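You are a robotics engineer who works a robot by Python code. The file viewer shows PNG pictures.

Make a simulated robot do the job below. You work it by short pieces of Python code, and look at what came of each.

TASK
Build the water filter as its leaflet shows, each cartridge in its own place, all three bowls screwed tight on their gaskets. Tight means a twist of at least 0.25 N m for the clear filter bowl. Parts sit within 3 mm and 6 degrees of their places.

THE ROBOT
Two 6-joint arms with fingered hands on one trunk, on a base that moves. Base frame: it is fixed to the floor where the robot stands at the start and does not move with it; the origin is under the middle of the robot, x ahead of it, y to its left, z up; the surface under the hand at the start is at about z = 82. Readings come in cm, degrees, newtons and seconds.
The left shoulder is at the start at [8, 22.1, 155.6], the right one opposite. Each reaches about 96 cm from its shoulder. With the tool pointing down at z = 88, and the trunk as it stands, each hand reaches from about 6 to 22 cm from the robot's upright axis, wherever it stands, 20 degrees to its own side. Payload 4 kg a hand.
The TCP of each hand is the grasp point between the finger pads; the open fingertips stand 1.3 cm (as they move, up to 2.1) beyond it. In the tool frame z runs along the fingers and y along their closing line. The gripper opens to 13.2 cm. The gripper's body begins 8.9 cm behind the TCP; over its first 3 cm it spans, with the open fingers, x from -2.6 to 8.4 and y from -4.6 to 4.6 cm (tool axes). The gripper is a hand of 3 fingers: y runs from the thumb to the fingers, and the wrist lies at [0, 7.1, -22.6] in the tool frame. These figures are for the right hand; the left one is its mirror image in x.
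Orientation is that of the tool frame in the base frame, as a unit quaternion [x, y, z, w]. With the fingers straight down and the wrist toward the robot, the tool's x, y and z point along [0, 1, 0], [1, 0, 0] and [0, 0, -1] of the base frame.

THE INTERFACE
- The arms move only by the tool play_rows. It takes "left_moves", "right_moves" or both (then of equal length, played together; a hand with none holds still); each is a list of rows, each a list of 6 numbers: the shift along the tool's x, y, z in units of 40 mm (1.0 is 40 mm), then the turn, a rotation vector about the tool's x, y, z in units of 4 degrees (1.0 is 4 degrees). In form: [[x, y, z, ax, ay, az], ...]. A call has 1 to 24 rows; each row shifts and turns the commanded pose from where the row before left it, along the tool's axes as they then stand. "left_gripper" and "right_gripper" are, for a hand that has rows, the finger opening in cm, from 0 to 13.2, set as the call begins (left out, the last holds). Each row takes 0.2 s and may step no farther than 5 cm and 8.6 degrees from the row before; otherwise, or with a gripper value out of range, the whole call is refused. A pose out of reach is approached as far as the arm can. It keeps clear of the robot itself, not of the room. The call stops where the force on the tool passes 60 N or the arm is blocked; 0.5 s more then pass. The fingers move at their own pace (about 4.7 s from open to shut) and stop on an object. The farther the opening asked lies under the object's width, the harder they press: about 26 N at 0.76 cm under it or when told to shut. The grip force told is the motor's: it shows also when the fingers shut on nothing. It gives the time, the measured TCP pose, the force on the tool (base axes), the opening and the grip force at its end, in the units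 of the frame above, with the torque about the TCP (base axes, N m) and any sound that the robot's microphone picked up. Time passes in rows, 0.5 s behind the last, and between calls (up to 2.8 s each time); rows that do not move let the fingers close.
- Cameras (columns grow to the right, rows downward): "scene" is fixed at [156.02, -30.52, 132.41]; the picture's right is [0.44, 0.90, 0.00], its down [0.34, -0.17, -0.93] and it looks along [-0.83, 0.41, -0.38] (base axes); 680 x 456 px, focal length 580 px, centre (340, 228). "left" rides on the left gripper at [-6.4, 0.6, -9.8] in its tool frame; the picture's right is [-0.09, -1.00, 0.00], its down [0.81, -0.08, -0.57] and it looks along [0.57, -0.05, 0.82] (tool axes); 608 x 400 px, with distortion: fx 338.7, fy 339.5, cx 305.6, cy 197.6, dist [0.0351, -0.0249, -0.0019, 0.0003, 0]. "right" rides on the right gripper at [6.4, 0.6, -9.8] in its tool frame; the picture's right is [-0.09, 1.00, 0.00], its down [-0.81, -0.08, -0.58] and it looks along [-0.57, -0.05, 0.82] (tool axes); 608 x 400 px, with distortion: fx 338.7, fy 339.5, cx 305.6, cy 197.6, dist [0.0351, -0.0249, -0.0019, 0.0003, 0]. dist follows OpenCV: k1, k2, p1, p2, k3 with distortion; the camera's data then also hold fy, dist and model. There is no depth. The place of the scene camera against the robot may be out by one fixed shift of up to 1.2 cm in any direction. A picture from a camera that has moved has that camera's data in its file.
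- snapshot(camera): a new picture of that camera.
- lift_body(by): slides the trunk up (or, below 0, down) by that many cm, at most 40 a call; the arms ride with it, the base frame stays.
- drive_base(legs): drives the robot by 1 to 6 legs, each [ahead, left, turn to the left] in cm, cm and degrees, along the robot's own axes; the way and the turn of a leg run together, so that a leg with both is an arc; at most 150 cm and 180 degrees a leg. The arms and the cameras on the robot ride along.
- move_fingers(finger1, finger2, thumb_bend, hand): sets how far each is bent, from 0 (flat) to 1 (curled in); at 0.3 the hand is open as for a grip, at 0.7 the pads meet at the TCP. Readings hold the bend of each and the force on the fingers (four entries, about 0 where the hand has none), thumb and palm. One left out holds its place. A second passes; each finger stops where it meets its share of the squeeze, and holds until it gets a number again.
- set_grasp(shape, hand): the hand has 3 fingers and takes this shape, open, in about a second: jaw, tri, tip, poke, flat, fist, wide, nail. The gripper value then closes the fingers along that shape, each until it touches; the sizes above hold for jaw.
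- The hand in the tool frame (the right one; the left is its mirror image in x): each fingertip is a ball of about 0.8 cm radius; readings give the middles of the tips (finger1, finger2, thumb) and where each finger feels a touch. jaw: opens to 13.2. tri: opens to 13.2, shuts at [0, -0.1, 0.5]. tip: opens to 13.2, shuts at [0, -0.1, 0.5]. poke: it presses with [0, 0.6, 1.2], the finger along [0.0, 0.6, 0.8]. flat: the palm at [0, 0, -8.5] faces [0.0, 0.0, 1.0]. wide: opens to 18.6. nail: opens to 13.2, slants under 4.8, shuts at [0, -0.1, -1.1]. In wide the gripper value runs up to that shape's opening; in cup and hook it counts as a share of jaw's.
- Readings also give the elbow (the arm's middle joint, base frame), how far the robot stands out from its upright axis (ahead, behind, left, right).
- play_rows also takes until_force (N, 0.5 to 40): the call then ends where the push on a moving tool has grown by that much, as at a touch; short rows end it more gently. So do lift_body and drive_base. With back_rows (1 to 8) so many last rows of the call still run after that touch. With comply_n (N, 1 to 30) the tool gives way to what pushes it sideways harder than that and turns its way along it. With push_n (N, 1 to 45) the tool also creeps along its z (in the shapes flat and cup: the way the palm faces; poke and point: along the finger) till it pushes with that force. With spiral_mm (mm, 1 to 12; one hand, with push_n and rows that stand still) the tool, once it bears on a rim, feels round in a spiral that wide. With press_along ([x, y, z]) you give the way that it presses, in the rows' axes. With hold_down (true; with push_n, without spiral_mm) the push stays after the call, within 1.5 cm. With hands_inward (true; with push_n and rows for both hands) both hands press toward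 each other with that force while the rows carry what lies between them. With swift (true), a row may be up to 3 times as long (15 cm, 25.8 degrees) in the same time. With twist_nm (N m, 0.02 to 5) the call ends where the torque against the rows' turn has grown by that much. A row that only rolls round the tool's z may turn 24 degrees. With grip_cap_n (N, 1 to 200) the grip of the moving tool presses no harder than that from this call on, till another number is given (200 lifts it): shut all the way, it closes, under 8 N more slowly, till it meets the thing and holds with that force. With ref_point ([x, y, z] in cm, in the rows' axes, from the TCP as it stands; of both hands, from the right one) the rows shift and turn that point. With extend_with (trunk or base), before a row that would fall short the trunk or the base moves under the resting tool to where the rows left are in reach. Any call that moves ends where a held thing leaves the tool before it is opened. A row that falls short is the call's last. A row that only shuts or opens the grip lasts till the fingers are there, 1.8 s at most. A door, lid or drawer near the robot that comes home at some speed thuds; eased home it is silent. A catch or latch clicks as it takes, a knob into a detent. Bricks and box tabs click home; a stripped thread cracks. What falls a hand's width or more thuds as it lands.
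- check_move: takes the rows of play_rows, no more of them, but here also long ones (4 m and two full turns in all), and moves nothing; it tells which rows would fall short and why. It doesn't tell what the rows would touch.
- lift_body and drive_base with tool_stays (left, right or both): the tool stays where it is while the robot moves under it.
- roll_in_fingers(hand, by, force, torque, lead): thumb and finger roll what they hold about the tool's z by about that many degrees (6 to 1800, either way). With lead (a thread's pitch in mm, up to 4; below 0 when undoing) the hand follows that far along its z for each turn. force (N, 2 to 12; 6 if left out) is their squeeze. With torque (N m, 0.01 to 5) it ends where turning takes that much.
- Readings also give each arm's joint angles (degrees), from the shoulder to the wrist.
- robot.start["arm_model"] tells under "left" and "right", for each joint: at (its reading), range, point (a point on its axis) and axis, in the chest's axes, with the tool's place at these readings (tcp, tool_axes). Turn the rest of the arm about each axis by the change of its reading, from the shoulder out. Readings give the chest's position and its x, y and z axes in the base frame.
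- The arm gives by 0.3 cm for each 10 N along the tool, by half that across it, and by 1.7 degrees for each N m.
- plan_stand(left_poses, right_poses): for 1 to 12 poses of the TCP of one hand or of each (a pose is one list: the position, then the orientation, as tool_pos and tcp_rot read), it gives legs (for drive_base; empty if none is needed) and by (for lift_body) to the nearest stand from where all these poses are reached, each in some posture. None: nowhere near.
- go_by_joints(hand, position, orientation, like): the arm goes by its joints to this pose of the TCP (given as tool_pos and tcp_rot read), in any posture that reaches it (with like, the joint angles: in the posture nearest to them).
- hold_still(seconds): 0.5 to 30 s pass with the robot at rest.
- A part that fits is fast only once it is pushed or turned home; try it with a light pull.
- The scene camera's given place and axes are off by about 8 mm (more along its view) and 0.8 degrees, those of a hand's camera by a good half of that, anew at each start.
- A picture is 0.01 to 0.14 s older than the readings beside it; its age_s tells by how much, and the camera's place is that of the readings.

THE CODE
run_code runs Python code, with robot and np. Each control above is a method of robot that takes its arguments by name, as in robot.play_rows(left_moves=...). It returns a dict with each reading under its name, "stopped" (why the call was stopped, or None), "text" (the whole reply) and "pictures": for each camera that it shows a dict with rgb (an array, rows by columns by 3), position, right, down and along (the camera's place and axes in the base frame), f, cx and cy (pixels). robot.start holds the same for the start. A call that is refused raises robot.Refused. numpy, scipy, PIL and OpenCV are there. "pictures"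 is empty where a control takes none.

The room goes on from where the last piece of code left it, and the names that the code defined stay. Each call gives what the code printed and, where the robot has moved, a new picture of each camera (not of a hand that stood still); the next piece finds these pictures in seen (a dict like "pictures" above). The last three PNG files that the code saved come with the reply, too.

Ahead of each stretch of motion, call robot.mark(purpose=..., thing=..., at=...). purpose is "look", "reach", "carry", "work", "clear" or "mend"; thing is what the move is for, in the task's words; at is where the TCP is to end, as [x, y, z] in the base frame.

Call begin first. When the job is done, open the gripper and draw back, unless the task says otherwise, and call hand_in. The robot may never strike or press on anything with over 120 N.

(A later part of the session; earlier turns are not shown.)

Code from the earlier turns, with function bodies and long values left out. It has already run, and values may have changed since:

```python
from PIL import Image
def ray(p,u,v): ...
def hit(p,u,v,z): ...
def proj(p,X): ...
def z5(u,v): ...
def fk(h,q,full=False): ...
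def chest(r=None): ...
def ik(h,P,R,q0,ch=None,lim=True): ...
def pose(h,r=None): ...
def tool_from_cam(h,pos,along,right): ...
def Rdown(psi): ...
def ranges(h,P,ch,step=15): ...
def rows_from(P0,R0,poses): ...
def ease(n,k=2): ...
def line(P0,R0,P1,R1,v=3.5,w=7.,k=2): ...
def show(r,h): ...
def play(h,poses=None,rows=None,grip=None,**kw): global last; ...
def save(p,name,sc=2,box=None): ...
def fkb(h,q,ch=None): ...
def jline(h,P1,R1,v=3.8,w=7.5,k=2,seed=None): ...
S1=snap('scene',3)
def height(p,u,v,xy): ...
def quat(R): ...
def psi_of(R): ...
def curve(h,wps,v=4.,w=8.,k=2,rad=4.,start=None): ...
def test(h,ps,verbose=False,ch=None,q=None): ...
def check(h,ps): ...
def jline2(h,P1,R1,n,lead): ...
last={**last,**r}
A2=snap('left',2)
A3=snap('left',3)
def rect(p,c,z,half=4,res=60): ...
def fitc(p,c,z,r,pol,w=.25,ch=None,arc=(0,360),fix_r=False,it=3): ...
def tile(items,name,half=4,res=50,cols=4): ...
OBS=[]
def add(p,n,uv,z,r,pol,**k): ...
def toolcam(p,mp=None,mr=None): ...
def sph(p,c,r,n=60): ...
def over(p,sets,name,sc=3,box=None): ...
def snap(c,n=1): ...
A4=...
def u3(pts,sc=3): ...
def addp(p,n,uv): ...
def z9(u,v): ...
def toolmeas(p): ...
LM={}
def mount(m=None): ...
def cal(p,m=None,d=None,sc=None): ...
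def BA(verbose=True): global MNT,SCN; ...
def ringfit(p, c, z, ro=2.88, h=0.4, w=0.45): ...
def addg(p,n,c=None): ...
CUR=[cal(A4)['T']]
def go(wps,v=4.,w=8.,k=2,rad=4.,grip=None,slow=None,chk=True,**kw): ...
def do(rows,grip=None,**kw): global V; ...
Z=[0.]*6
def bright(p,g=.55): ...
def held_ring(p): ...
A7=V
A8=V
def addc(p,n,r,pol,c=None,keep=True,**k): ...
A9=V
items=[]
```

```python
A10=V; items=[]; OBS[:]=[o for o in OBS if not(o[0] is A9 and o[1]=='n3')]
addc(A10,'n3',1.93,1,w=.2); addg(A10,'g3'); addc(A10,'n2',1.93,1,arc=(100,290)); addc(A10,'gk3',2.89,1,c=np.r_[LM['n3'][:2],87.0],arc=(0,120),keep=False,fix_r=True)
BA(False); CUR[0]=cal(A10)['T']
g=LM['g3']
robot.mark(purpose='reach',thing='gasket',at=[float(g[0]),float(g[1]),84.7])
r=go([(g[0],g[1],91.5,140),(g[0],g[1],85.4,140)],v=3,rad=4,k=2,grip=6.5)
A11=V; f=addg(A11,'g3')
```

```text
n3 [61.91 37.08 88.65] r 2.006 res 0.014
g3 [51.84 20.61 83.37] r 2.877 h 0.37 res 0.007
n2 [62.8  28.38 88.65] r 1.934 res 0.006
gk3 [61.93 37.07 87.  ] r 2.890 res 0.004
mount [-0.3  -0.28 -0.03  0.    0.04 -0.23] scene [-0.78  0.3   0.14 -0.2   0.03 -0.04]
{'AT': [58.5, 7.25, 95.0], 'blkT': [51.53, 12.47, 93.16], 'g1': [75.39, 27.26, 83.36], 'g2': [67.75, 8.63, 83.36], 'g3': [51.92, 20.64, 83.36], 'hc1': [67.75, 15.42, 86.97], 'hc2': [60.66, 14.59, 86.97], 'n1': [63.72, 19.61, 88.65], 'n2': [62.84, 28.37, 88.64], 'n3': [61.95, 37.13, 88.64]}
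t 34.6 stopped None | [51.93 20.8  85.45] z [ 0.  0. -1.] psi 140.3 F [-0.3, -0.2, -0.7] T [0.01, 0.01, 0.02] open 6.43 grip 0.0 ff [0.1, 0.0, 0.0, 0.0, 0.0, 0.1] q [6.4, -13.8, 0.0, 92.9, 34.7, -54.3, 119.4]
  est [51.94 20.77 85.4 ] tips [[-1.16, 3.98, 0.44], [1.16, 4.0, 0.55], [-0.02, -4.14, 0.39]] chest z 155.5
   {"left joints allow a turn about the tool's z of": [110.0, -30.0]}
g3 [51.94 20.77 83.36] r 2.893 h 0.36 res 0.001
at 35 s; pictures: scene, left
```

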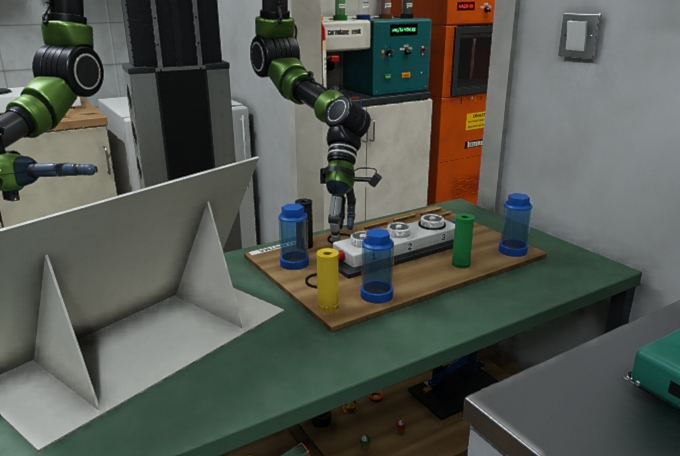

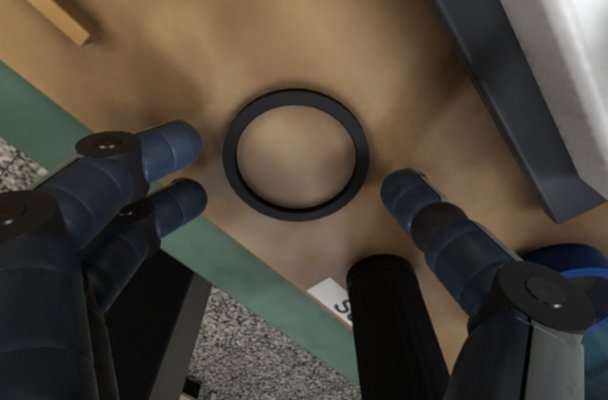

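```python
def dz(*a): return [[0,0,x/4,0,0,0] for x in a]
r=do(dz(.25,.2,*[.1]*8),until_force=2.5)
r=do([Z]*8,grip=3.5,grip_cap_n=5,push_n=3)
if 3.7<r['left_opening']<4.3 and r['left_grip_force']>3.5:
    n=LM['n2']; P=CUR[0][0]
    robot.mark(purpose='carry',thing='gasket',at=[float(n[0]),float(n[1]),89.7])
    ps=[(P+[0,0,z],CUR[0][1]) for z in(.3,.9,1.8)]
    ps+=curve('left',[(P[0]+.5,P[1]+.5,92.8,141),(n[0],n[1],92.6,145),(n[0],n[1],91.1,145)],v=2.2,rad=2.5,k=1,start=ps[-1])
    r=do(rows_from(*CUR[0],ps))
    A12=V; tg,_=held_ring(V); items=[]; addc(V,'n2',1.94,1,w=.2); addc(V,'n1',1.94,1,arc=(60,270));addc(V,'sp',.5,-1,c=LM['n2']+[0,0,.4],keep=False,w=.2); tile(items,'t.png',res=60)
```

```text
t 36.7 stopped stopped in row 8 (left hand): the force on the tool changed by as much as was asked; the commanded pose now lies on the row's line, as far along as the tool got | [51.95 20.59 84.74] z [ 0.  0. -1.] psi 140.3 F [-0.5, -0.2, 1.6] T [-0.03, 0.04, -0.01] open 6.45 grip 0.1 ff [0.1, 0.9, 0.0, 0.0, 0.7, 0.0] q [6.3, -13.4, 0.0, 91.1, 35.2, -53.1, 118.6]
  est [51.99 20.61 84.64] tips [[-1.16, 3.98, 0.44], [1.21, 4.04, 0.46], [-0.02, -4.14, 0.39]] chest z 155.5
   {'left_touch': [None, [1.21, 4.2, 1.39], [0.12, -4.49, 1.37]], "left joints allow a turn about the tool's z of": [120.0, -30.0], 'stopped in row 8 (left hand)': "the force on the tool changed by as much as was asked; the commanded pose now lies on the row's line, as far along as the tool got"}
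t 38.9 stopped None | [52.02 20.59 84.9 ] z [ 0.  0. -1.] psi 140.3 F [-1.3, 0.0, 4.2] T [0.0, -0.03, 0.02] open 4.1 grip 5.0 ff [1.8, 1.8, 0.1, 0.0, 3.0, 0.0] q [6.3, -13.4, 0.0, 91.4, 35.2, -53.3, 118.7]
  est [52.01 20.63 84.78] tips [[-1.15, 2.93, 0.49], [1.23, 2.91, 0.48], [-0.05, -2.58, 0.34]] chest z 155.5
   {'left_mean force': [-0.8, 0.36, 4.0], 'left_touch': [[-0.9, 2.78, 1.32], [0.97, 2.77, 1.23], [0.07, -2.69, 1.2]], 'right_mean force': [-0.14, 0.08, -0.19], "left joints allow a turn about the tool's z of": [120.0, -30.0]}
t 41.9 stopped None | [62.81 28.3  90.9 ] z [-0.01 -0.   -1.  ] psi 144.8 F [1.6, 0.3, -0.3] T [-0.05, 0.01, -0.01] open 4.05 grip 5.0 ff [1.2, 1.4, 0.0, 0.1, 2.5, 0.0] q [15.2, 2.6, 0.0, 86.0, 33.2, -65.1, 121.7]
  est [62.8  28.31 90.83] tips [[-1.24, 2.89, 0.5], [1.23, 2.91, 0.48], [-0.05, -2.75, 0.32]] chest z 155.5
   {'left_touch': [[-0.75, 2.78, 1.24], [0.79, 2.73, 1.46], [0.13, -2.83, 1.29]], "left joints allow a turn about the tool's z of": [90.0, -30.0]}
ring in tool [0.03 0.04 1.55] r 2.372 res 0.007
n2 [62.85 28.42 88.64] r 1.921 res 0.006
n1 [63.75 19.71 88.65] r 1.916 res 0.007
sp [62.86 28.42 89.04] r 0.495 res 0.014
at 42 s; pictures: scene, left, t.png
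```

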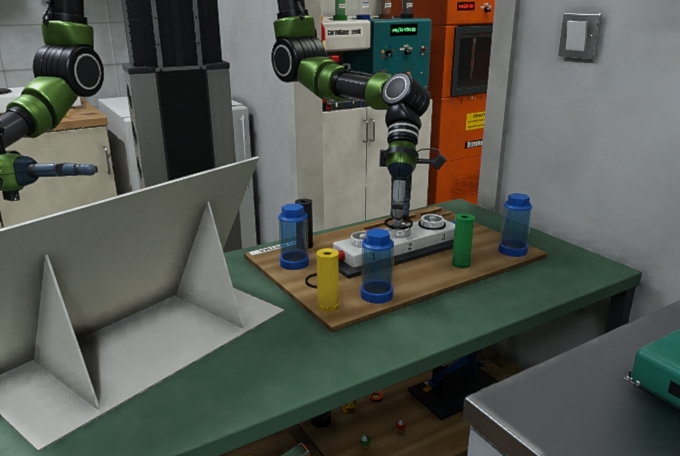

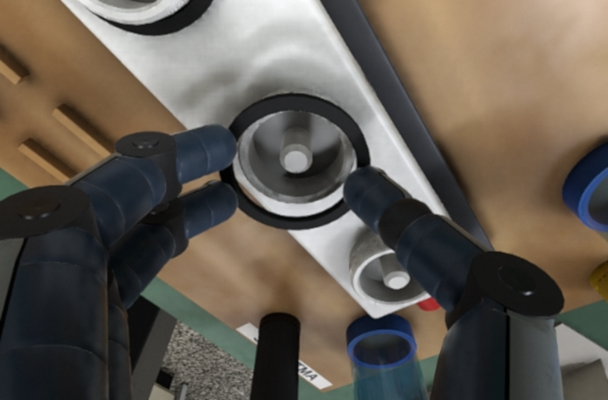

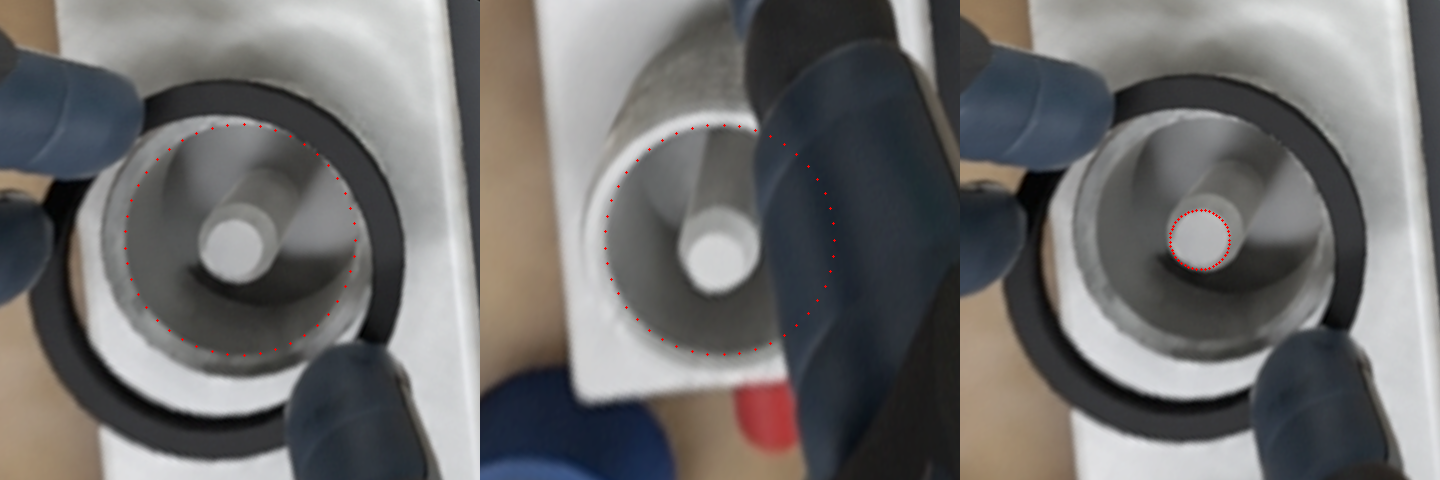

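```python
def put_ring(dx,dy):
    P,R=CUR[0]
    r=go([(P[0]+dx,P[1]+dy,90.5,psi_of(R))],v=.25,k=0,slow=(.9,.1),until_force=2)
    if CUR[0][0][2]<90.0:
        robot.mark(purpose='clear',thing='gasket',at=[float(P[0]),float(P[1]),92.5])
        do([Z,Z]+dz(-.8,-1.2,-.8),grip=5.8)
put_ring(.06,.03)
save(bright(V,.7)['rgb'][30:230,130:450],'l.png',4); save(snap('scene',3),'s.png',10,(340,190,470,260))
```

```text
t 44.4 stopped None | [62.98 28.37 89.78] z [ 0.01  0.   -1.  ] psi 144.7 F [0.5, -0.1, 0.8] T [0.0, 0.04, 0.0] open 4.05 grip 4.8 ff [1.2, 1.3, 0.0, 0.0, 3.4, 0.0] q [15.2, 2.6, 0.0, 83.9, 33.9, -62.7, 120.0]
  est [62.95 28.31 89.69] tips [[-1.24, 2.89, 0.5], [1.23, 2.91, 0.48], [-0.05, -2.75, 0.32]] chest z 155.5
   {'left_touch': [[-0.79, 2.57, 1.31], [0.76, 2.69, 1.36], [0.17, -2.57, 1.27]], "left joints allow a turn about the tool's z of": [100.0, -30.0]}
t 46.5 stopped None | [62.89 28.29 92.55] z [ 0.  0. -1.] psi 144.7 F [0.0, 0.6, 0.1] T [0.02, -0.01, -0.01] open 5.79 grip 0.2 ff [0.1, 0.0, 0.0, 0.1, 0.0, 0.1] q [15.2, 1.9, 0.0, 89.4, 32.6, -66.7, 122.9]
  est [62.89 28.35 92.57] tips [[-1.23, 3.71, 0.53], [1.24, 3.71, 0.51], [0.02, -3.82, 0.31]] chest z 155.5
   {"left joints allow a turn about the tool's z of": [90.0, -30.0]}
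at 46 s; pictures: scene, left, l.png, s.png
```

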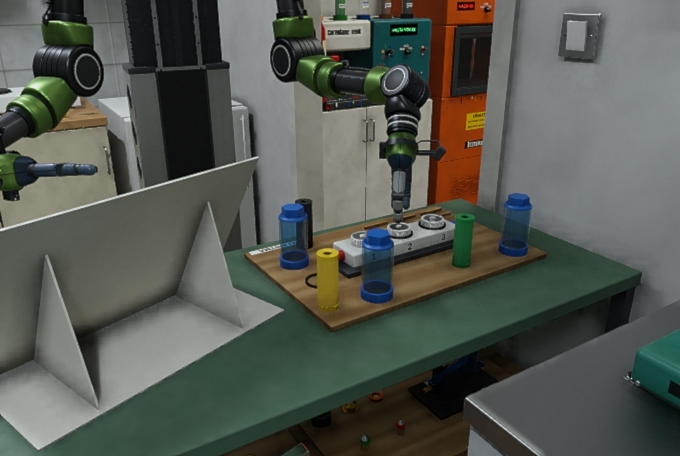

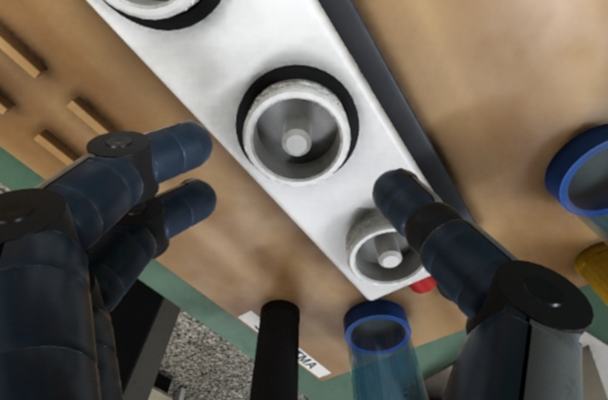

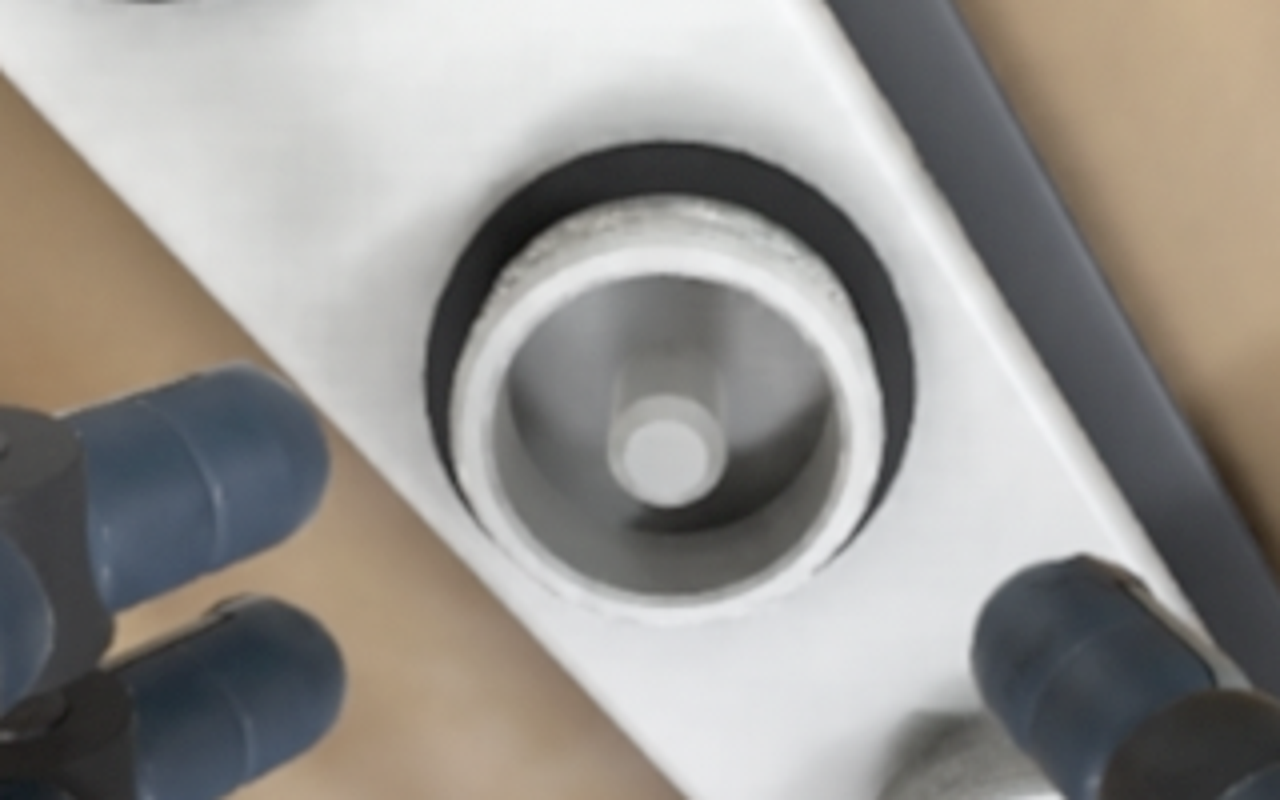

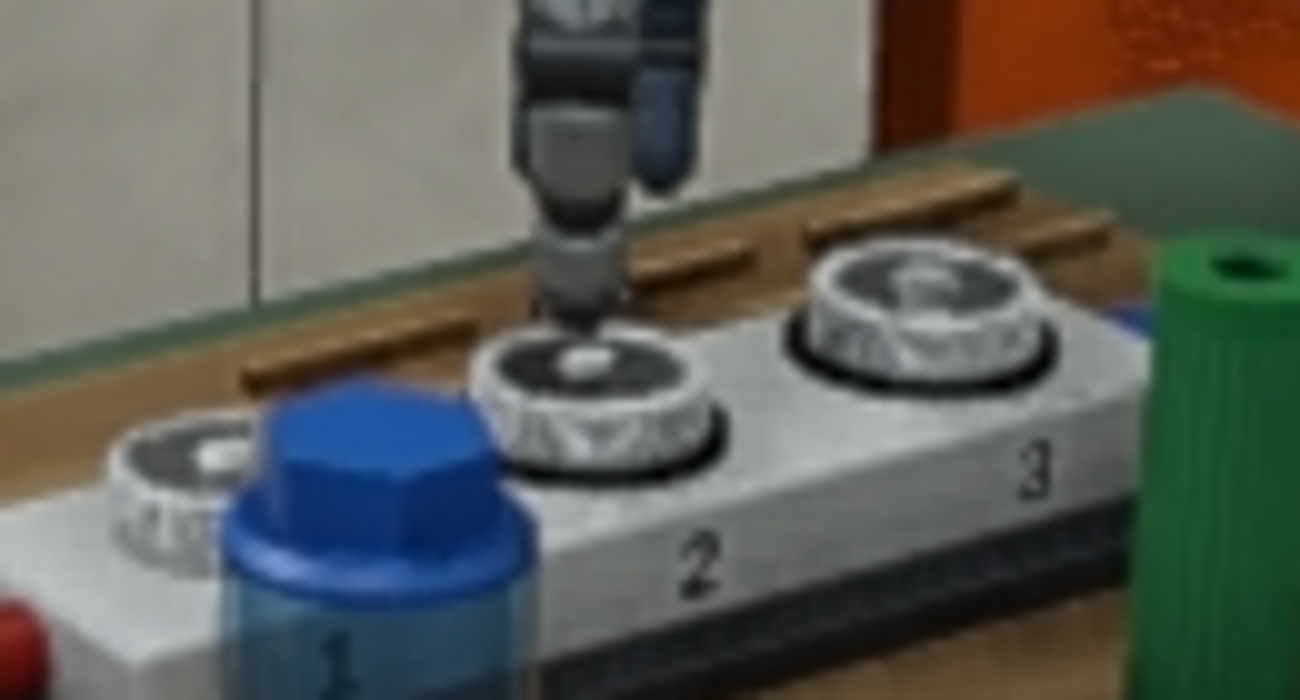

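```python
A13=V; items=[]
addc(A13,'n2',1.97,1,w=.2); addc(A13,'n1',1.93,1,arc=(100,290)); addc(A13,'gk2',2.89,1,c=np.r_[LM['n2'][:2],87.0],arc=(0,120),keep=False,fix_r=True)
def toolhit(p,uv,x):
    o,d=ray(toolcam(p,*mount()),*uv); return o+d*(x-o[0])/d[0]
print('DIP',toolhit(A4,(104,145),-2.2),toolhit(A4,(71,147),-2.2),'PIP',toolhit(A4,(5,213),-2.3),toolhit(A4,(55,210),-2.3),'thumb',toolhit(A4,(548,293),-1.2),toolhit(A4,(601,318),-1.2))
print('open DIP',toolhit(A3,(33,143),-2.2),'thumb',toolhit(A3,(545,293),-1.2))
cs=cal(S1)
LM2=dict(BT=hit(cs,*z5(740,312),95.0),yelT=hit(cs,*z5(488,413),93.2),grnT=hit(cs,*z5(1175,233),93.2),CT=hit(cs,*z5(1445,131),95.0)); print(LM2)
print('B collar',addc(A4,'Bc',2.75,1,c=np.r_[LM2['BT'][:2],85.0],keep=False,ch=[1,0,-1],arc=(200,360))['c'])
print('plate',hit(cal(A3),*u3([(1040,608)])[0],84),hit(cal(A2),531,72,84),'port',hit(cal(A3),*u3([(935,728)])[0],85.6))
SS=snap('scene',3); P,R=CUR[0]
pts=np.array([P+R@[x,y,z] for x in(-8.4,0,2.6) for y in(-4.6,0,4.6) for z in(-8.9,-11.9)])
over(SS,[proj(cal(SS),pts)],'s.png',7,(350,70,480,250))
Image.fromarray(rect(cal(A3),(67,12),83.4,14,35)).save('t.png')
```

```text
n2 [62.89 28.37 88.64] r 1.947 res 0.006
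n1 [63.81 19.57 88.65] r 1.949 res 0.006
gk2 [62.88 28.34 87.  ] r 2.890 res 0.007
DIP [-2.2   5.05 -1.9 ] [-2.2   5.73 -2.15] PIP [-2.3   5.36 -4.93] [-2.3   4.59 -4.74] thumb [-1.2  -5.61 -4.99] [-1.2  -6.4  -5.57]
open DIP [-2.2   6.66 -2.12] thumb [-1.2  -5.54 -4.99]
{'BT': array([76.8, 15.4, 95. ]), 'yelT': array([76.84,  5.97, 93.2 ]), 'grnT': array([73.65, 36.15, 93.2 ]), 'CT': array([73.07, 49.66, 95.  ])}
Bc [77.09 15.48 85.  ] r 2.807 res 0.010
B collar [77.09 15.48 85.  ]
plate [69.37 13.48 84.  ] [59.64 12.18 84.  ] port [64.06 12.63 85.6 ]
at 46 s; pictures: s.png, t.png
```

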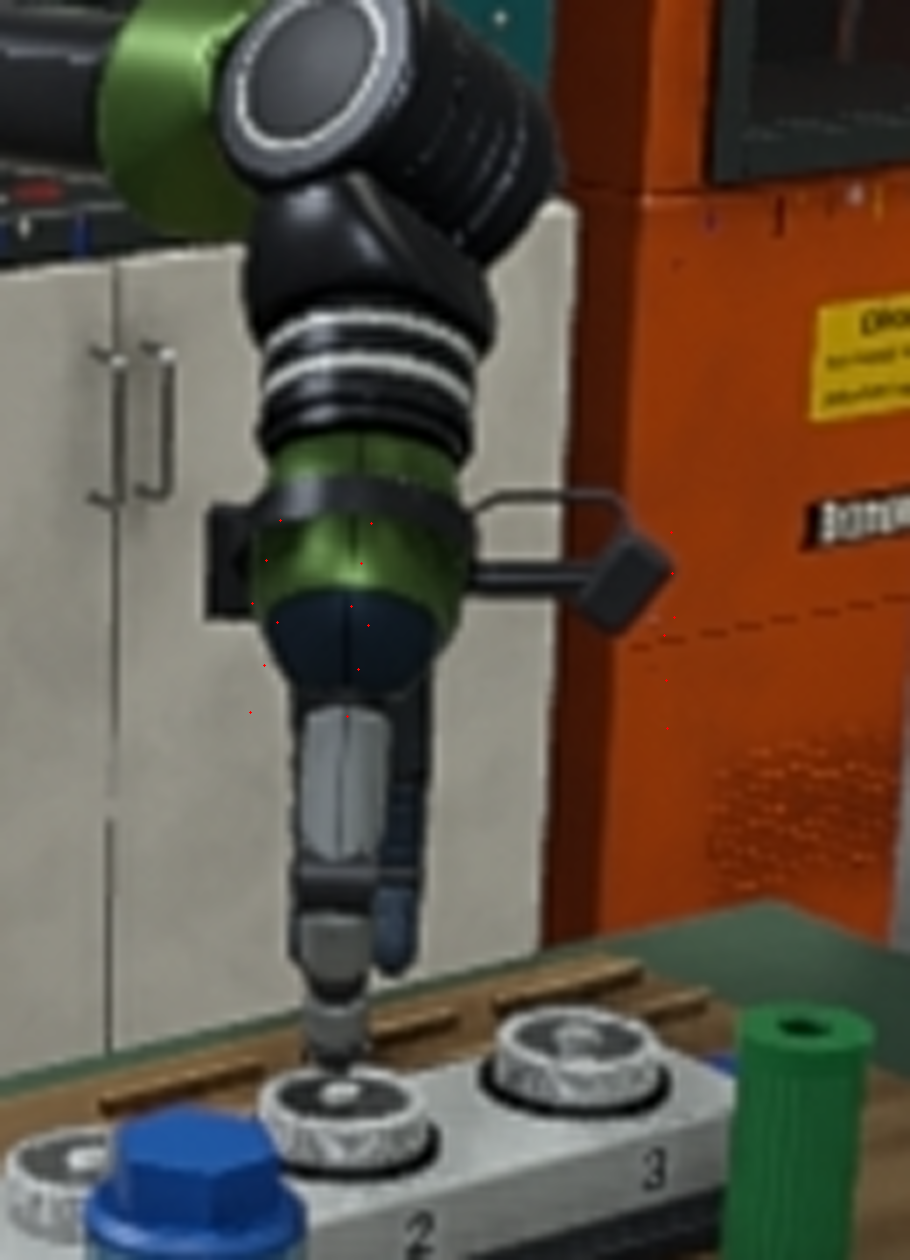

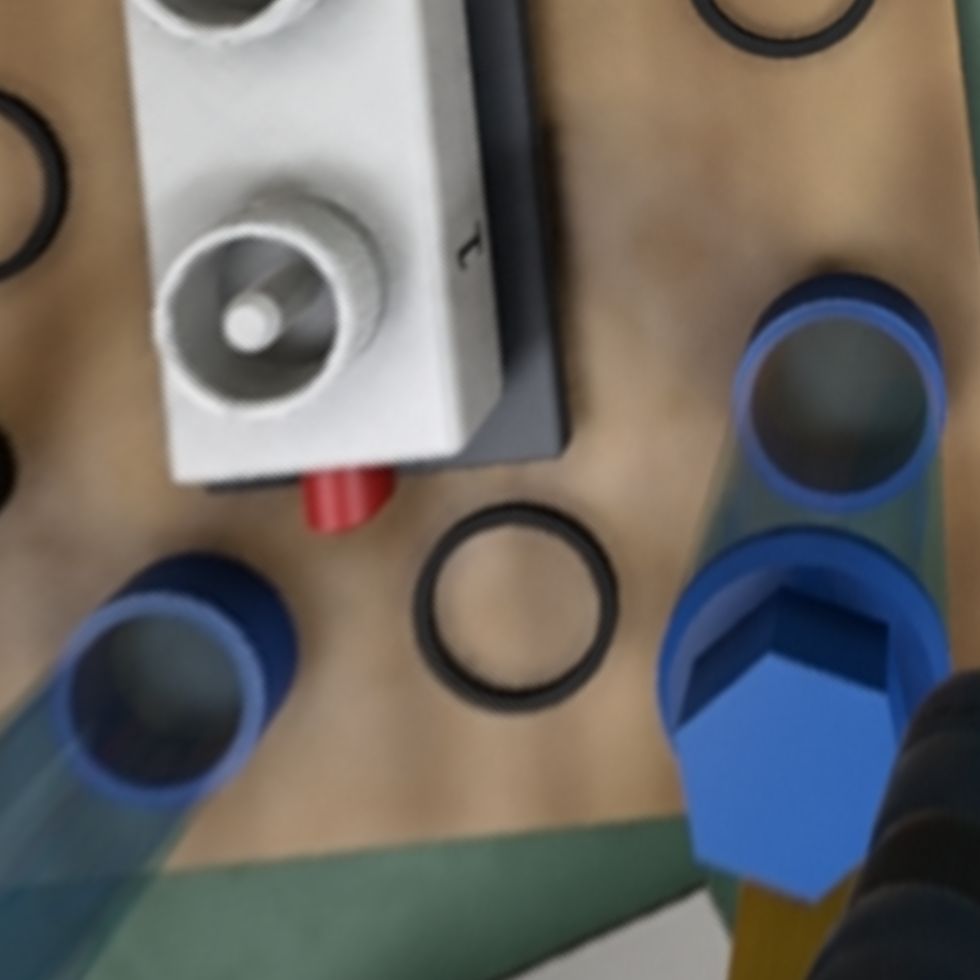

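```python
def hand_pts(op):
    y=op/2+.85; S=[]
    def cap(a,b,ra,rb):
        for t in np.linspace(0,1,6): S.append(np.r_[np.array(a)*(1-t)+np.array(b)*t,ra*(1-t)+rb*t])
    dip=5.05+(y-4.23)*.55; pip=min(5.45,5.36+(y-4.23)*.12)
    for x in(-1.2,1.2):
        cap([x,y,.5],[x,dip,-1.9],.85,.95);cap([x,dip,-1.9],[x,pip,-4.93],.95,1.1);cap([x,pip,-4.93],[x,3.2,-9.5],1.1,1.1)
    cap([0,-y,.4],[0,-dip-.1,-1.9],.9,1.05);cap([0,-dip-.1,-1.9],[0,-pip-.2,-5],1.05,1.25);cap([0,-pip-.2,-5],[0,-3.3,-9.5],1.25,1.3)
    for x in(-1.3,1.3):
        for z in(-10,-12.5): cap([x,-3.1,z],[x,3.1,z],1.5,1.5)
    cap([-7.1,-.4,-10.9],[-7.1,1.6,-10.9],1.6,1.6);cap([-3,.6,-11.3],[-6,.6,-11.3],.8,.8)
    return np.array(S)
OB={'A':[(58.5,7.25,2.8,93.3),(58.5,7.25,2.2,95.05)],'B':[(77.05,15.45,2.8,93.3),(77.05,15.45,2.2,95.05)],'C':[(73.1,49.7,2.8,93.3),(73.1,49.7,2.2,95.05)],'yel':[(77,6,1.8,93.2)],'blk':[(51.5,12.5,1.8,93.2)],'grn':[(73.7,36.15,1.8,93.2)],
 'port':[(64.35,13.4,1.15,86.5)],'n1':[(*LM['n1'][:2],2.3,89)],'n2':[(*LM['n2'][:2],2.3,89)],'n3':[(*LM['n3'][:2],2.3,89)]}
ux=(LM['n3']-LM['n1'])[:2]; ux/=np.linalg.norm(ux); uy=np.array([ux[1],-ux[0]])
def clear(P,R,op,skip=(),extra=None):
    H=hand_pts(op)
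    if extra is not None: H=np.vstack([H,extra])
    X=P+H[:,:3]@R.T; out={}
    def sd(a,b): return np.where((a>0)&(b>0),np.hypot(a,b),np.maximum(a,b))
    for n,cs in OB.items():
        if n in skip: continue
        out[n]=min((sd(np.hypot(X[:,0]-x,X[:,1]-y)-r,X[:,2]-z)-H[:,3]).min() for x,y,r,z in cs)
    a=abs((X[:,:2]-LM['n2'][:2])@ux); b=abs((X[:,:2]-LM['n2'][:2])@uy)
    out['head']=(sd(sd(a-13.5,b-3.6),X[:,2]-87)-H[:,3]).min(); out['plate']=(sd(sd(a-15.6,b-5),X[:,2]-84)-H[:,3]).min()
    return {k:round(float(v),1) for k,v in sorted(out.items(),key=lambda kv:kv[1])[:4]}
for psi in range(70,171,10): print(psi,clear(np.r_[LM['g2'][:2],84.6],Rdown(psi),5.8))
```

```text
70 {'plate': -0.2, 'head': 0.8, 'yel': 0.8, 'port': 1.6}
80 {'plate': -0.2, 'head': 0.6, 'yel': 0.8, 'port': 0.9}
90 {'plate': -0.2, 'port': 0.1, 'head': 0.7, 'yel': 1.0}
100 {'port': -0.7, 'plate': -0.1, 'head': 0.7, 'B': 1.0}
110 {'port': -1.0, 'plate': -0.2, 'B': 0.5, 'head': 0.6}
120 {'port': -0.9, 'plate': -0.2, 'B': 0.6, 'head': 0.7}
130 {'port': -0.8, 'plate': -0.1, 'B': 0.7, 'head': 0.9}
140 {'port': -1.0, 'plate': 0.2, 'B': 1.0, 'head': 1.3}
150 {'port': -0.8, 'plate': 0.5, 'A': 1.1, 'yel': 1.4}
160 {'port': 0.0, 'A': 0.5, 'plate': 1.0, 'yel': 1.1}
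170 {'A': 0.1, 'port': 0.9, 'yel': 1.1, 'plate': 1.5}
at 46 s; pictures: none, as the robot has not moved
```

```python
def cyl_pts(c0,c1,r):
    c0,c1=np.array(c0),np.array(c1); d=(c1-c0)/np.linalg.norm(c1-c0); a=np.cross(d,[1,0,0] if abs(d[2])>.9 else [0,0,1]); a/=np.linalg.norm(a); b=np.cross(d,a); th=np.linspace(0,2*np.pi,40,endpoint=False)
    ring=r*(np.outer(np.cos(th),a)+np.outer(np.sin(th),b)); return np.vstack([c0+ring,c1+ring])
n2=LM['n2'][:2]
print(((LM['hc1'][:2]-n2)@ux),((LM['hc1'][:2]-n2)@uy),(np.array([69.37,13.48])-n2)@ux,(np.array([69.37,13.48])-n2)@uy)
PL=15.4;PZ=85.5;PR=.95
ports=np.vstack([cyl_pts(np.r_[n2+sg*13.35*ux,PZ],np.r_[n2+sg*PL*ux,PZ],PR) for sg in(-1,1)])
bowlA=np.vstack([cyl_pts([58.5,7.25,83.2],[58.5,7.25,84.9],2.8),cyl_pts([58.5,7.25,92.6],[58.5,7.25,93.1],2.75)])
ims=[]
for p,box in((A3,(260,210,360,390)),(A9,(150,0,250,180)),(A2,(508,0,608,180)),(A12,(345,220,445,400))):
    over(p,[proj(cal(p),bowlA),proj(cal(p),ports)],'tmp.png',4,box); ims.append(np.array(Image.open('tmp.png')))
Image.fromarray(np.hstack(ims)).save('tmp.png')
OB.pop('port')
_clear=clear
def clear(P,R,op,skip=(),extra=None):
    out=_clear(P,R,op,skip,extra); H=hand_pts(op); X=P+H[:,:3]@R.T
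    a=abs((X[:,:2]-n2)@ux)-PL; b=np.hypot((X[:,:2]-n2)@uy,X[:,2]-PZ)-PR
    out['port']=round(float((np.where((a>0)&(b>0),np.hypot(a,b),np.maximum(a,b))-H[:,3]).min()),1)
    return dict(sorted(out.items(),key=lambda kv:kv[1])[:4])
for psi in (35,45,155,160,163,166): print(psi,clear(np.r_[LM['g2'][:2],84.6],Rdown(psi),5.2),ik('left',np.r_[LM['g2'][:2],84.6],Rdown(psi),last['left_joint angles']))
```

```text
-13.383476926449639 3.5859352883279287 -15.475204480192716 4.998431536076544
35 {'plate': 1.0, 'A': 1.0, 'yel': 1.9, 'B': 2.4} (array([ -9.71,  42.92,   0.  ,  12.11,  26.98, -85.  ,  34.97]), np.float64(1.2649415088666238))
45 {'plate': 0.5, 'yel': 1.2, 'A': 1.9, 'B': 2.3} (array([ -8.85,  42.52,   0.  ,  12.11,  31.63, -81.62,  41.44]), np.float64(0.6923826443143992))
155 {'port': 0.4, 'A': 0.8, 'plate': 0.9, 'yel': 1.3} (array([-13.71,  12.32,   0.  ,  62.59,  12.39, -36.13, 161.27]), np.float64(9.290621821800178e-11))
160 {'A': 0.5, 'port': 0.7, 'plate': 1.1, 'yel': 1.1} (array([-14.51,  12.15,   0.  ,  62.81,   6.18, -35.29, 170.77]), np.float64(6.29377302795287e-09))
163 {'A': 0.3, 'port': 0.9, 'yel': 1.1, 'plate': 1.2} (array([-13.8 ,  12.14,   0.  ,  62.66,   6.28, -34.94, 172.  ]), np.float64(0.916116648420645))
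166 {'A': 0.2, 'yel': 1.1, 'port': 1.2, 'plate': 1.4} (array([-12.79,  12.15,   0.  ,  62.36,   7.47, -34.48, 172.  ]), np.float64(2.0739519574086502))
at 46 s; pictures: tmp.png
```

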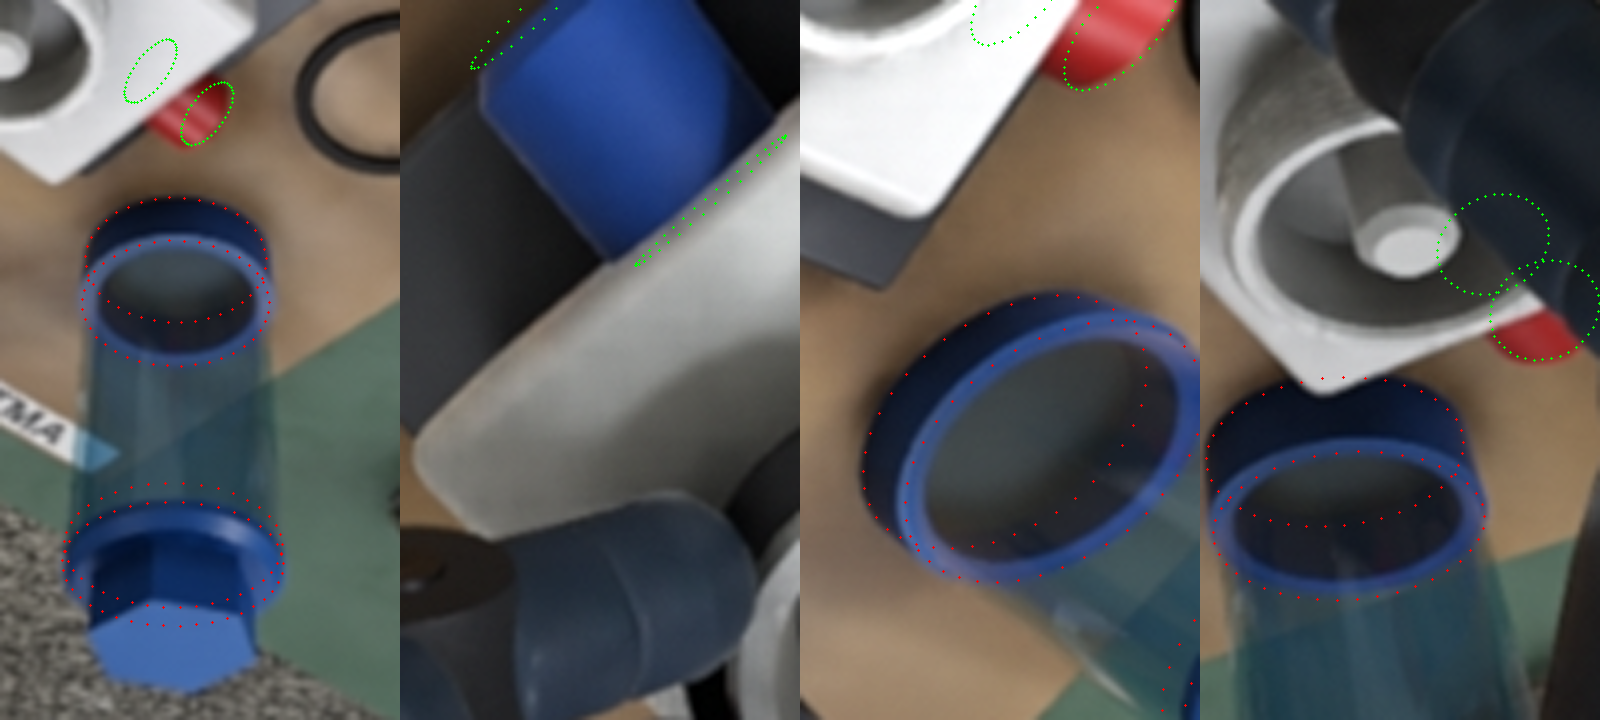

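```python
g=LM['g2']
wps=[(65.5,18,93.5,152),(g[0],g[1],92.5,157),(g[0],g[1],88,157)]
ps=curve('left',wps,v=2.5,rad=3,start=CUR[0])
for p,r_ in ps: print(p,clear(p,r_,5.3))
test('left',ps)
if min(min(clear(p,r_,5.3).values()) for p,r_ in ps)>=.5:
    robot.mark(purpose='reach',thing='gasket',at=[float(g[0]),float(g[1]),84.7])
    r=go(wps,v=2.5,rad=3,grip=5.2); A14=V; f=addg(V,'g2')
    save(snap('scene',3),'s.png',7,(260,150,420,320))
```

```text
[63.09 27.58 92.64] {'n2': 2.4, 'head': 4.3, 'n1': 4.3, 'n3': 4.5}
[63.47 26.04 92.77] {'n2': 2.4, 'n1': 3.6, 'head': 4.4, 'port': 5.2}
[64.05 23.74 92.98] {'n2': 2.6, 'n1': 3.1, 'head': 4.6, 'port': 5.3}
[64.64 21.43 93.19] {'n1': 3.1, 'n2': 3.3, 'head': 4.8, 'B': 5.5}
[65.22 19.12 93.35] {'n1': 3.0, 'B': 4.3, 'n2': 4.9, 'head': 5.0}
[65.79 16.8  93.32] {'n1': 3.0, 'B': 3.7, 'head': 5.0, 'port': 5.5}
[66.34 14.48 93.12] {'n1': 2.8, 'B': 3.6, 'head': 4.8, 'A': 5.1}
[66.9  12.17 92.88] {'A': 3.3, 'n1': 3.4, 'B': 4.2, 'yel': 4.5}
[67.43  9.93 92.32] {'A': 1.8, 'yel': 2.9, 'head': 4.6, 'port': 4.6}
[67.73  8.7  90.38] {'A': 1.0, 'yel': 1.7, 'port': 3.1, 'head': 3.9}
[67.75  8.63 88.8 ] {'A': 0.7, 'yel': 1.3, 'port': 1.9, 'head': 3.3}
[67.75  8.63 88.  ] {'A': 0.7, 'yel': 1.2, 'port': 1.4, 'head': 3.0}
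12 rows, worst 0.0 end q [-14.02  10.28   0.    71.27   8.63 -42.26 166.72]
t 49.4 stopped None | [67.7   8.66 87.84] z [ 0.  0. -1.] psi 156.9 F [0.3, -0.2, 1.0] T [-0.04, -0.01, 0.02] open 5.22 grip 0.0 ff [0.0, 0.0, 0.1, 0.1, 0.1, 0.0] q [-14.2, 9.8, 0.0, 72.0, 8.5, -42.2, 166.7]
  est [67.67  8.67 87.91] tips [[-1.22, 3.41, 0.48], [1.25, 3.37, 0.54], [0.04, -3.57, 0.4]] chest z 155.7
   {"left joints allow a turn about the tool's z of": [130.0, 0.0]}
g2 [67.68  8.77 83.36] r 2.881 h 0.39 res 0.001
at 49 s; pictures: scene, left, s.png
```

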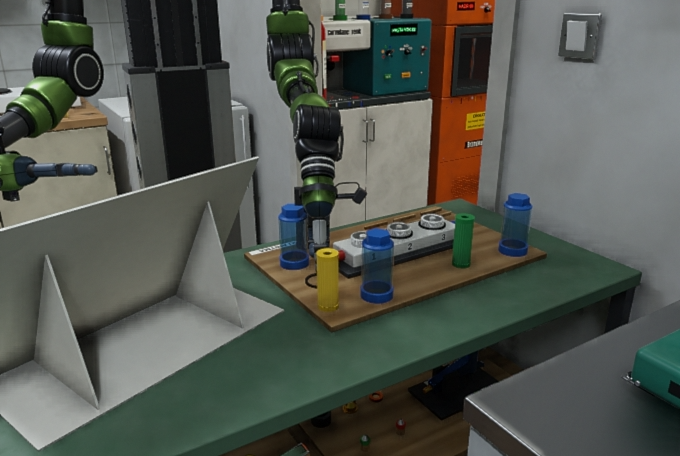

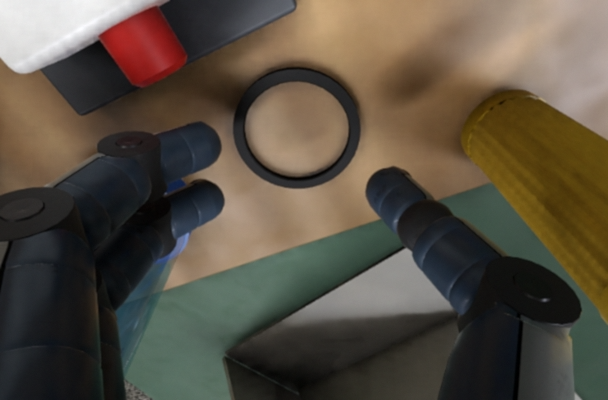

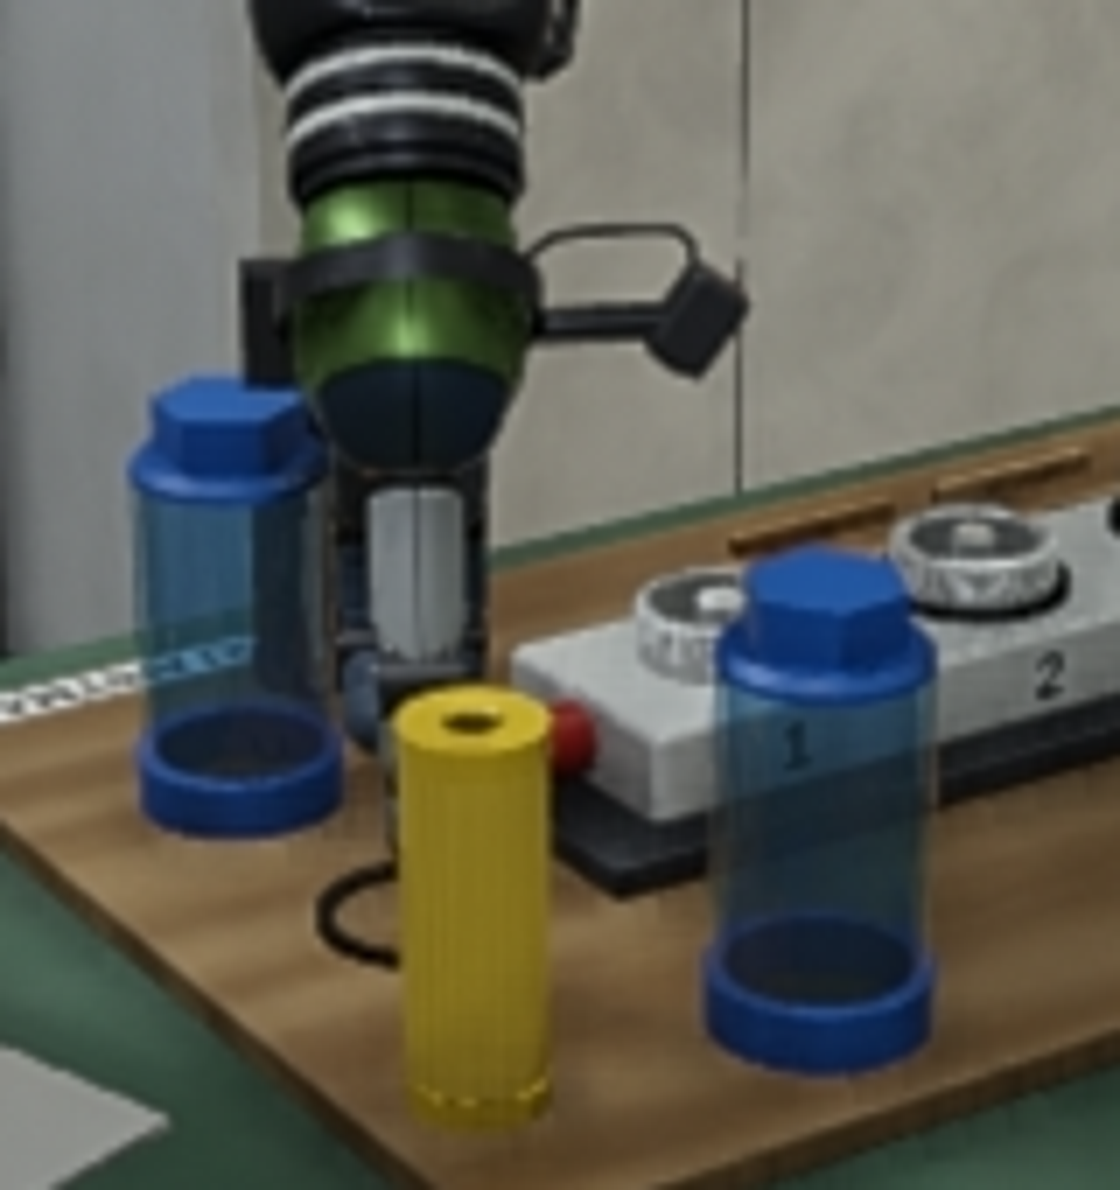

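```python
r=go([(67.69,8.74,84.95,157)],v=.5,k=0,slow=(.7,.1),until_force=2.5)
if CUR[0][0][2]<84.95:
    r=do([Z]*6,grip=3.5,grip_cap_n=5,push_n=3)
```

```text
t 52.4 stopped stopped in row 13 (left hand): the force on the tool changed by as much as was asked; the commanded pose now lies on the row's line, as far along as the tool got | [67.78  8.53 84.62] z [ 0. -0. -1.] psi 157.4 F [0.1, -0.4, 0.6] T [-0.05, 0.0, -0.01] open 5.24 grip 0.0 ff [0.0, 0.0, 0.0, 0.0, 0.0, 0.0] q [-14.2, 11.8, 0.0, 63.5, 9.2, -35.9, 166.1]
  est [67.87  8.57 84.6 ] tips [[-1.22, 3.41, 0.48], [1.25, 3.37, 0.54], [0.01, -3.46, 0.39]] chest z 155.69
   {"left joints allow a turn about the tool's z of": [100.0, 0.0], 'stopped in row 13 (left hand)': "the force on the tool changed by as much as was asked; the commanded pose now lies on the row's line, as far along as the tool got"}
t 54.5 stopped None | [67.84  8.58 84.79] z [ 0. -0. -1.] psi 157.4 F [-1.6, 0.4, 2.3] T [0.02, 0.01, -0.04] open 3.87 grip 5.2 ff [2.1, 2.2, 0.1, 0.1, 3.1, 0.1] q [-14.3, 11.7, 0.0, 64.0, 9.0, -36.3, 166.2]
  est [67.76  8.59 84.85] tips [[-1.2, 2.83, 0.65], [1.14, 2.83, 0.47], [0.05, -2.72, 0.42]] chest z 155.56
   {'left_mean force': [-1.21, 0.7, 4.21], 'left_touch': [[-0.91, 2.69, 1.33], [1.03, 2.6, 1.37], [-0.21, -2.86, 1.25]], 'right_mean force': [0.1, 0.11, 0.14], "left joints allow a turn about the tool's z of": [100.0, 0.0]}
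at 54 s; pictures: scene, left
```

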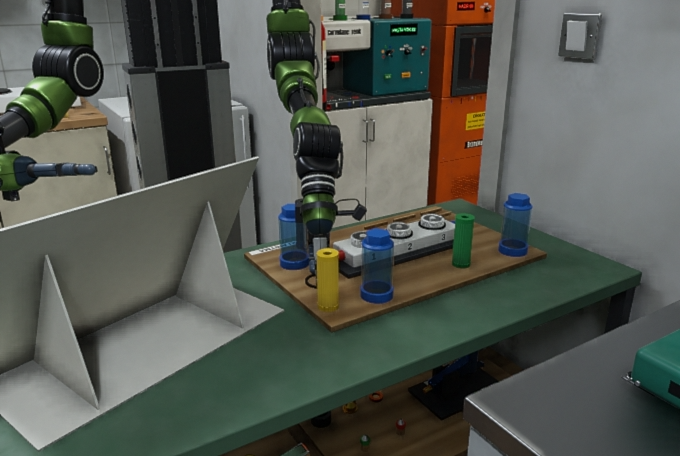

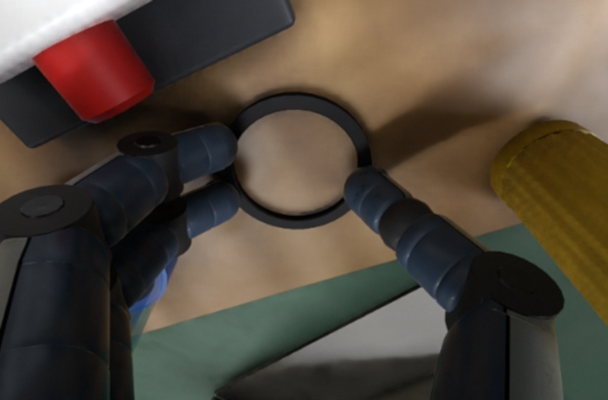

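```python
A15=V
n=LM['n1']; P=CUR[0][0]
ps=[(P+[0,0,z],CUR[0][1]) for z in(.3,.9,1.8)]
ps+=curve('left',[(P[0],P[1]+.1,93,157),(66,15,93,150),(n[0],n[1],92.7,145),(n[0],n[1],91.1,145)],v=2.2,rad=2.5,k=1,start=ps[-1])
m=min(min(clear(p,r_,3.9).values()) for p,r_ in ps); print(m)
if m>.5:
    robot.mark(purpose='carry',thing='gasket',at=[float(n[0]),float(n[1]),89.7])
    r=do(rows_from(*CUR[0],ps))
    A16=V; tg,_=held_ring(V); items=[]; addc(V,'n1',1.94,1,w=.2); addc(V,'sp',.5,-1,c=LM['n1']+[0,0,.4],keep=False,w=.2); tile(items,'t.png',res=60)
```

```text
0.7
t 57.5 stopped None | [63.87 19.63 91.08] z [-0. -0. -1.] psi 144.8 F [0.9, 0.2, -0.7] T [0.02, 0.03, 0.02] open 3.81 grip 5.3 ff [1.8, 1.7, 0.0, 0.0, 3.5, 0.1] q [2.6, 1.7, 0.0, 87.1, 27.7, -58.5, 134.1]
  est [63.82 19.67 91.04] tips [[-1.2, 2.83, 0.65], [1.19, 2.73, 0.5], [0.03, -2.76, 0.35]] chest z 155.51
   {'left_touch': [[-0.94, 2.72, 1.39], [0.72, 2.6, 1.47], [-0.27, -2.81, 1.43]], "left joints allow a turn about the tool's z of": [110.0, -20.0]}
ring in tool [-0.04 -0.05  1.55] r 2.347 res 0.011
n1 [63.77 19.61 88.65] r 1.945 res 0.005
sp [63.78 19.59 89.05] r 0.501 res 0.013
at 57 s; pictures: scene, left, t.png
```

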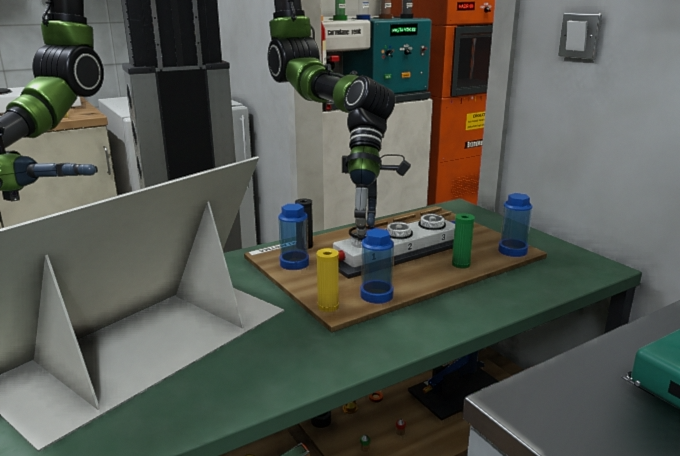

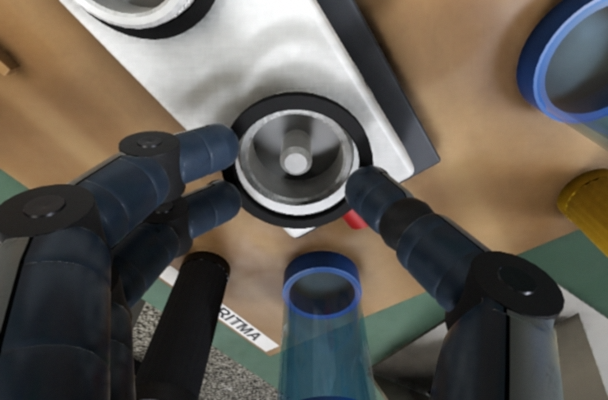

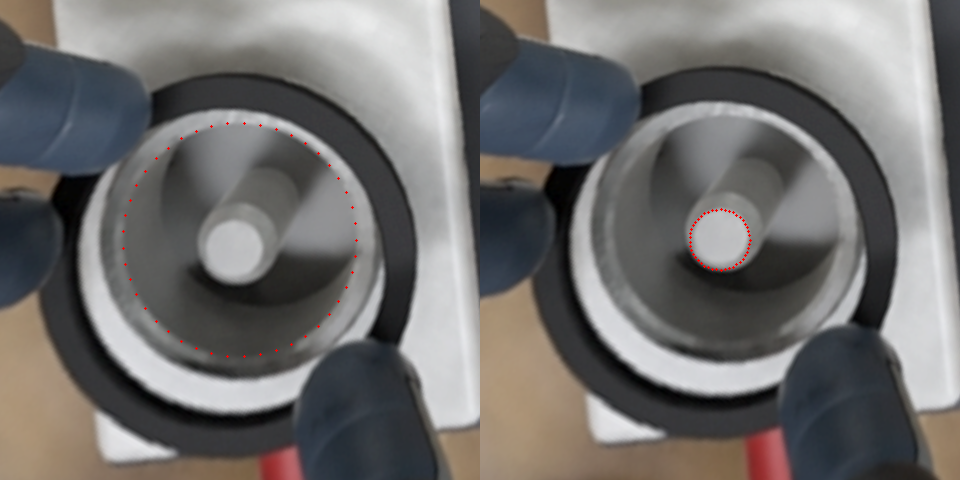

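```python
put_ring(-.11,-.02); A17=V
save(bright(V,.7),'l.png',3); save(snap('scene',3),'s.png',10,(330,190,470,270))
```

```text
t 60.4 stopped stopped in row 12 (left hand): the force on the tool changed by as much as was asked; the commanded pose now lies on the row's line, as far along as the tool got | [63.66 19.56 89.81] z [-0.    0.01 -1.  ] psi 144.9 F [0.3, -0.3, 0.8] T [0.0, -0.06, -0.01] open 3.81 grip 4.7 ff [1.4, 1.6, 0.0, 0.0, 4.3, 0.1] q [2.3, 1.7, 0.0, 85.1, 27.8, -56.4, 133.2]
  est [63.69 19.67 89.83] tips [[-1.17, 2.73, 0.57], [1.19, 2.73, 0.5], [0.03, -2.76, 0.35]] chest z 155.51
   {'left_touch': [[-0.9, 2.57, 1.35], [0.78, 2.58, 1.39], [-0.16, -2.84, 1.36]], "left joints allow a turn about the tool's z of": [110.0, -20.0], 'stopped in row 12 (left hand)': "the force on the tool changed by as much as was asked; the commanded pose now lies on the row's line, as far along as the tool got"}
t 62.5 stopped None | [63.56 19.79 92.47] z [-0.    0.01 -1.  ] psi 144.9 F [0.7, 0.2, -0.3] T [0.03, 0.02, -0.02] open 5.72 grip 0.1 ff [0.1, 0.0, 0.0, 0.0, 0.0, 0.0] q [2.4, 1.0, 0.0, 90.4, 26.5, -60.6, 135.7]
  est [63.56 19.77 92.49] tips [[-1.22, 3.6, 0.52], [1.17, 3.62, 0.53], [0.05, -3.8, 0.41]] chest z 155.51
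   {"left joints allow a turn about the tool's z of": [100.0, -20.0]}
at 63 s; pictures: scene, left, l.png, s.png
```

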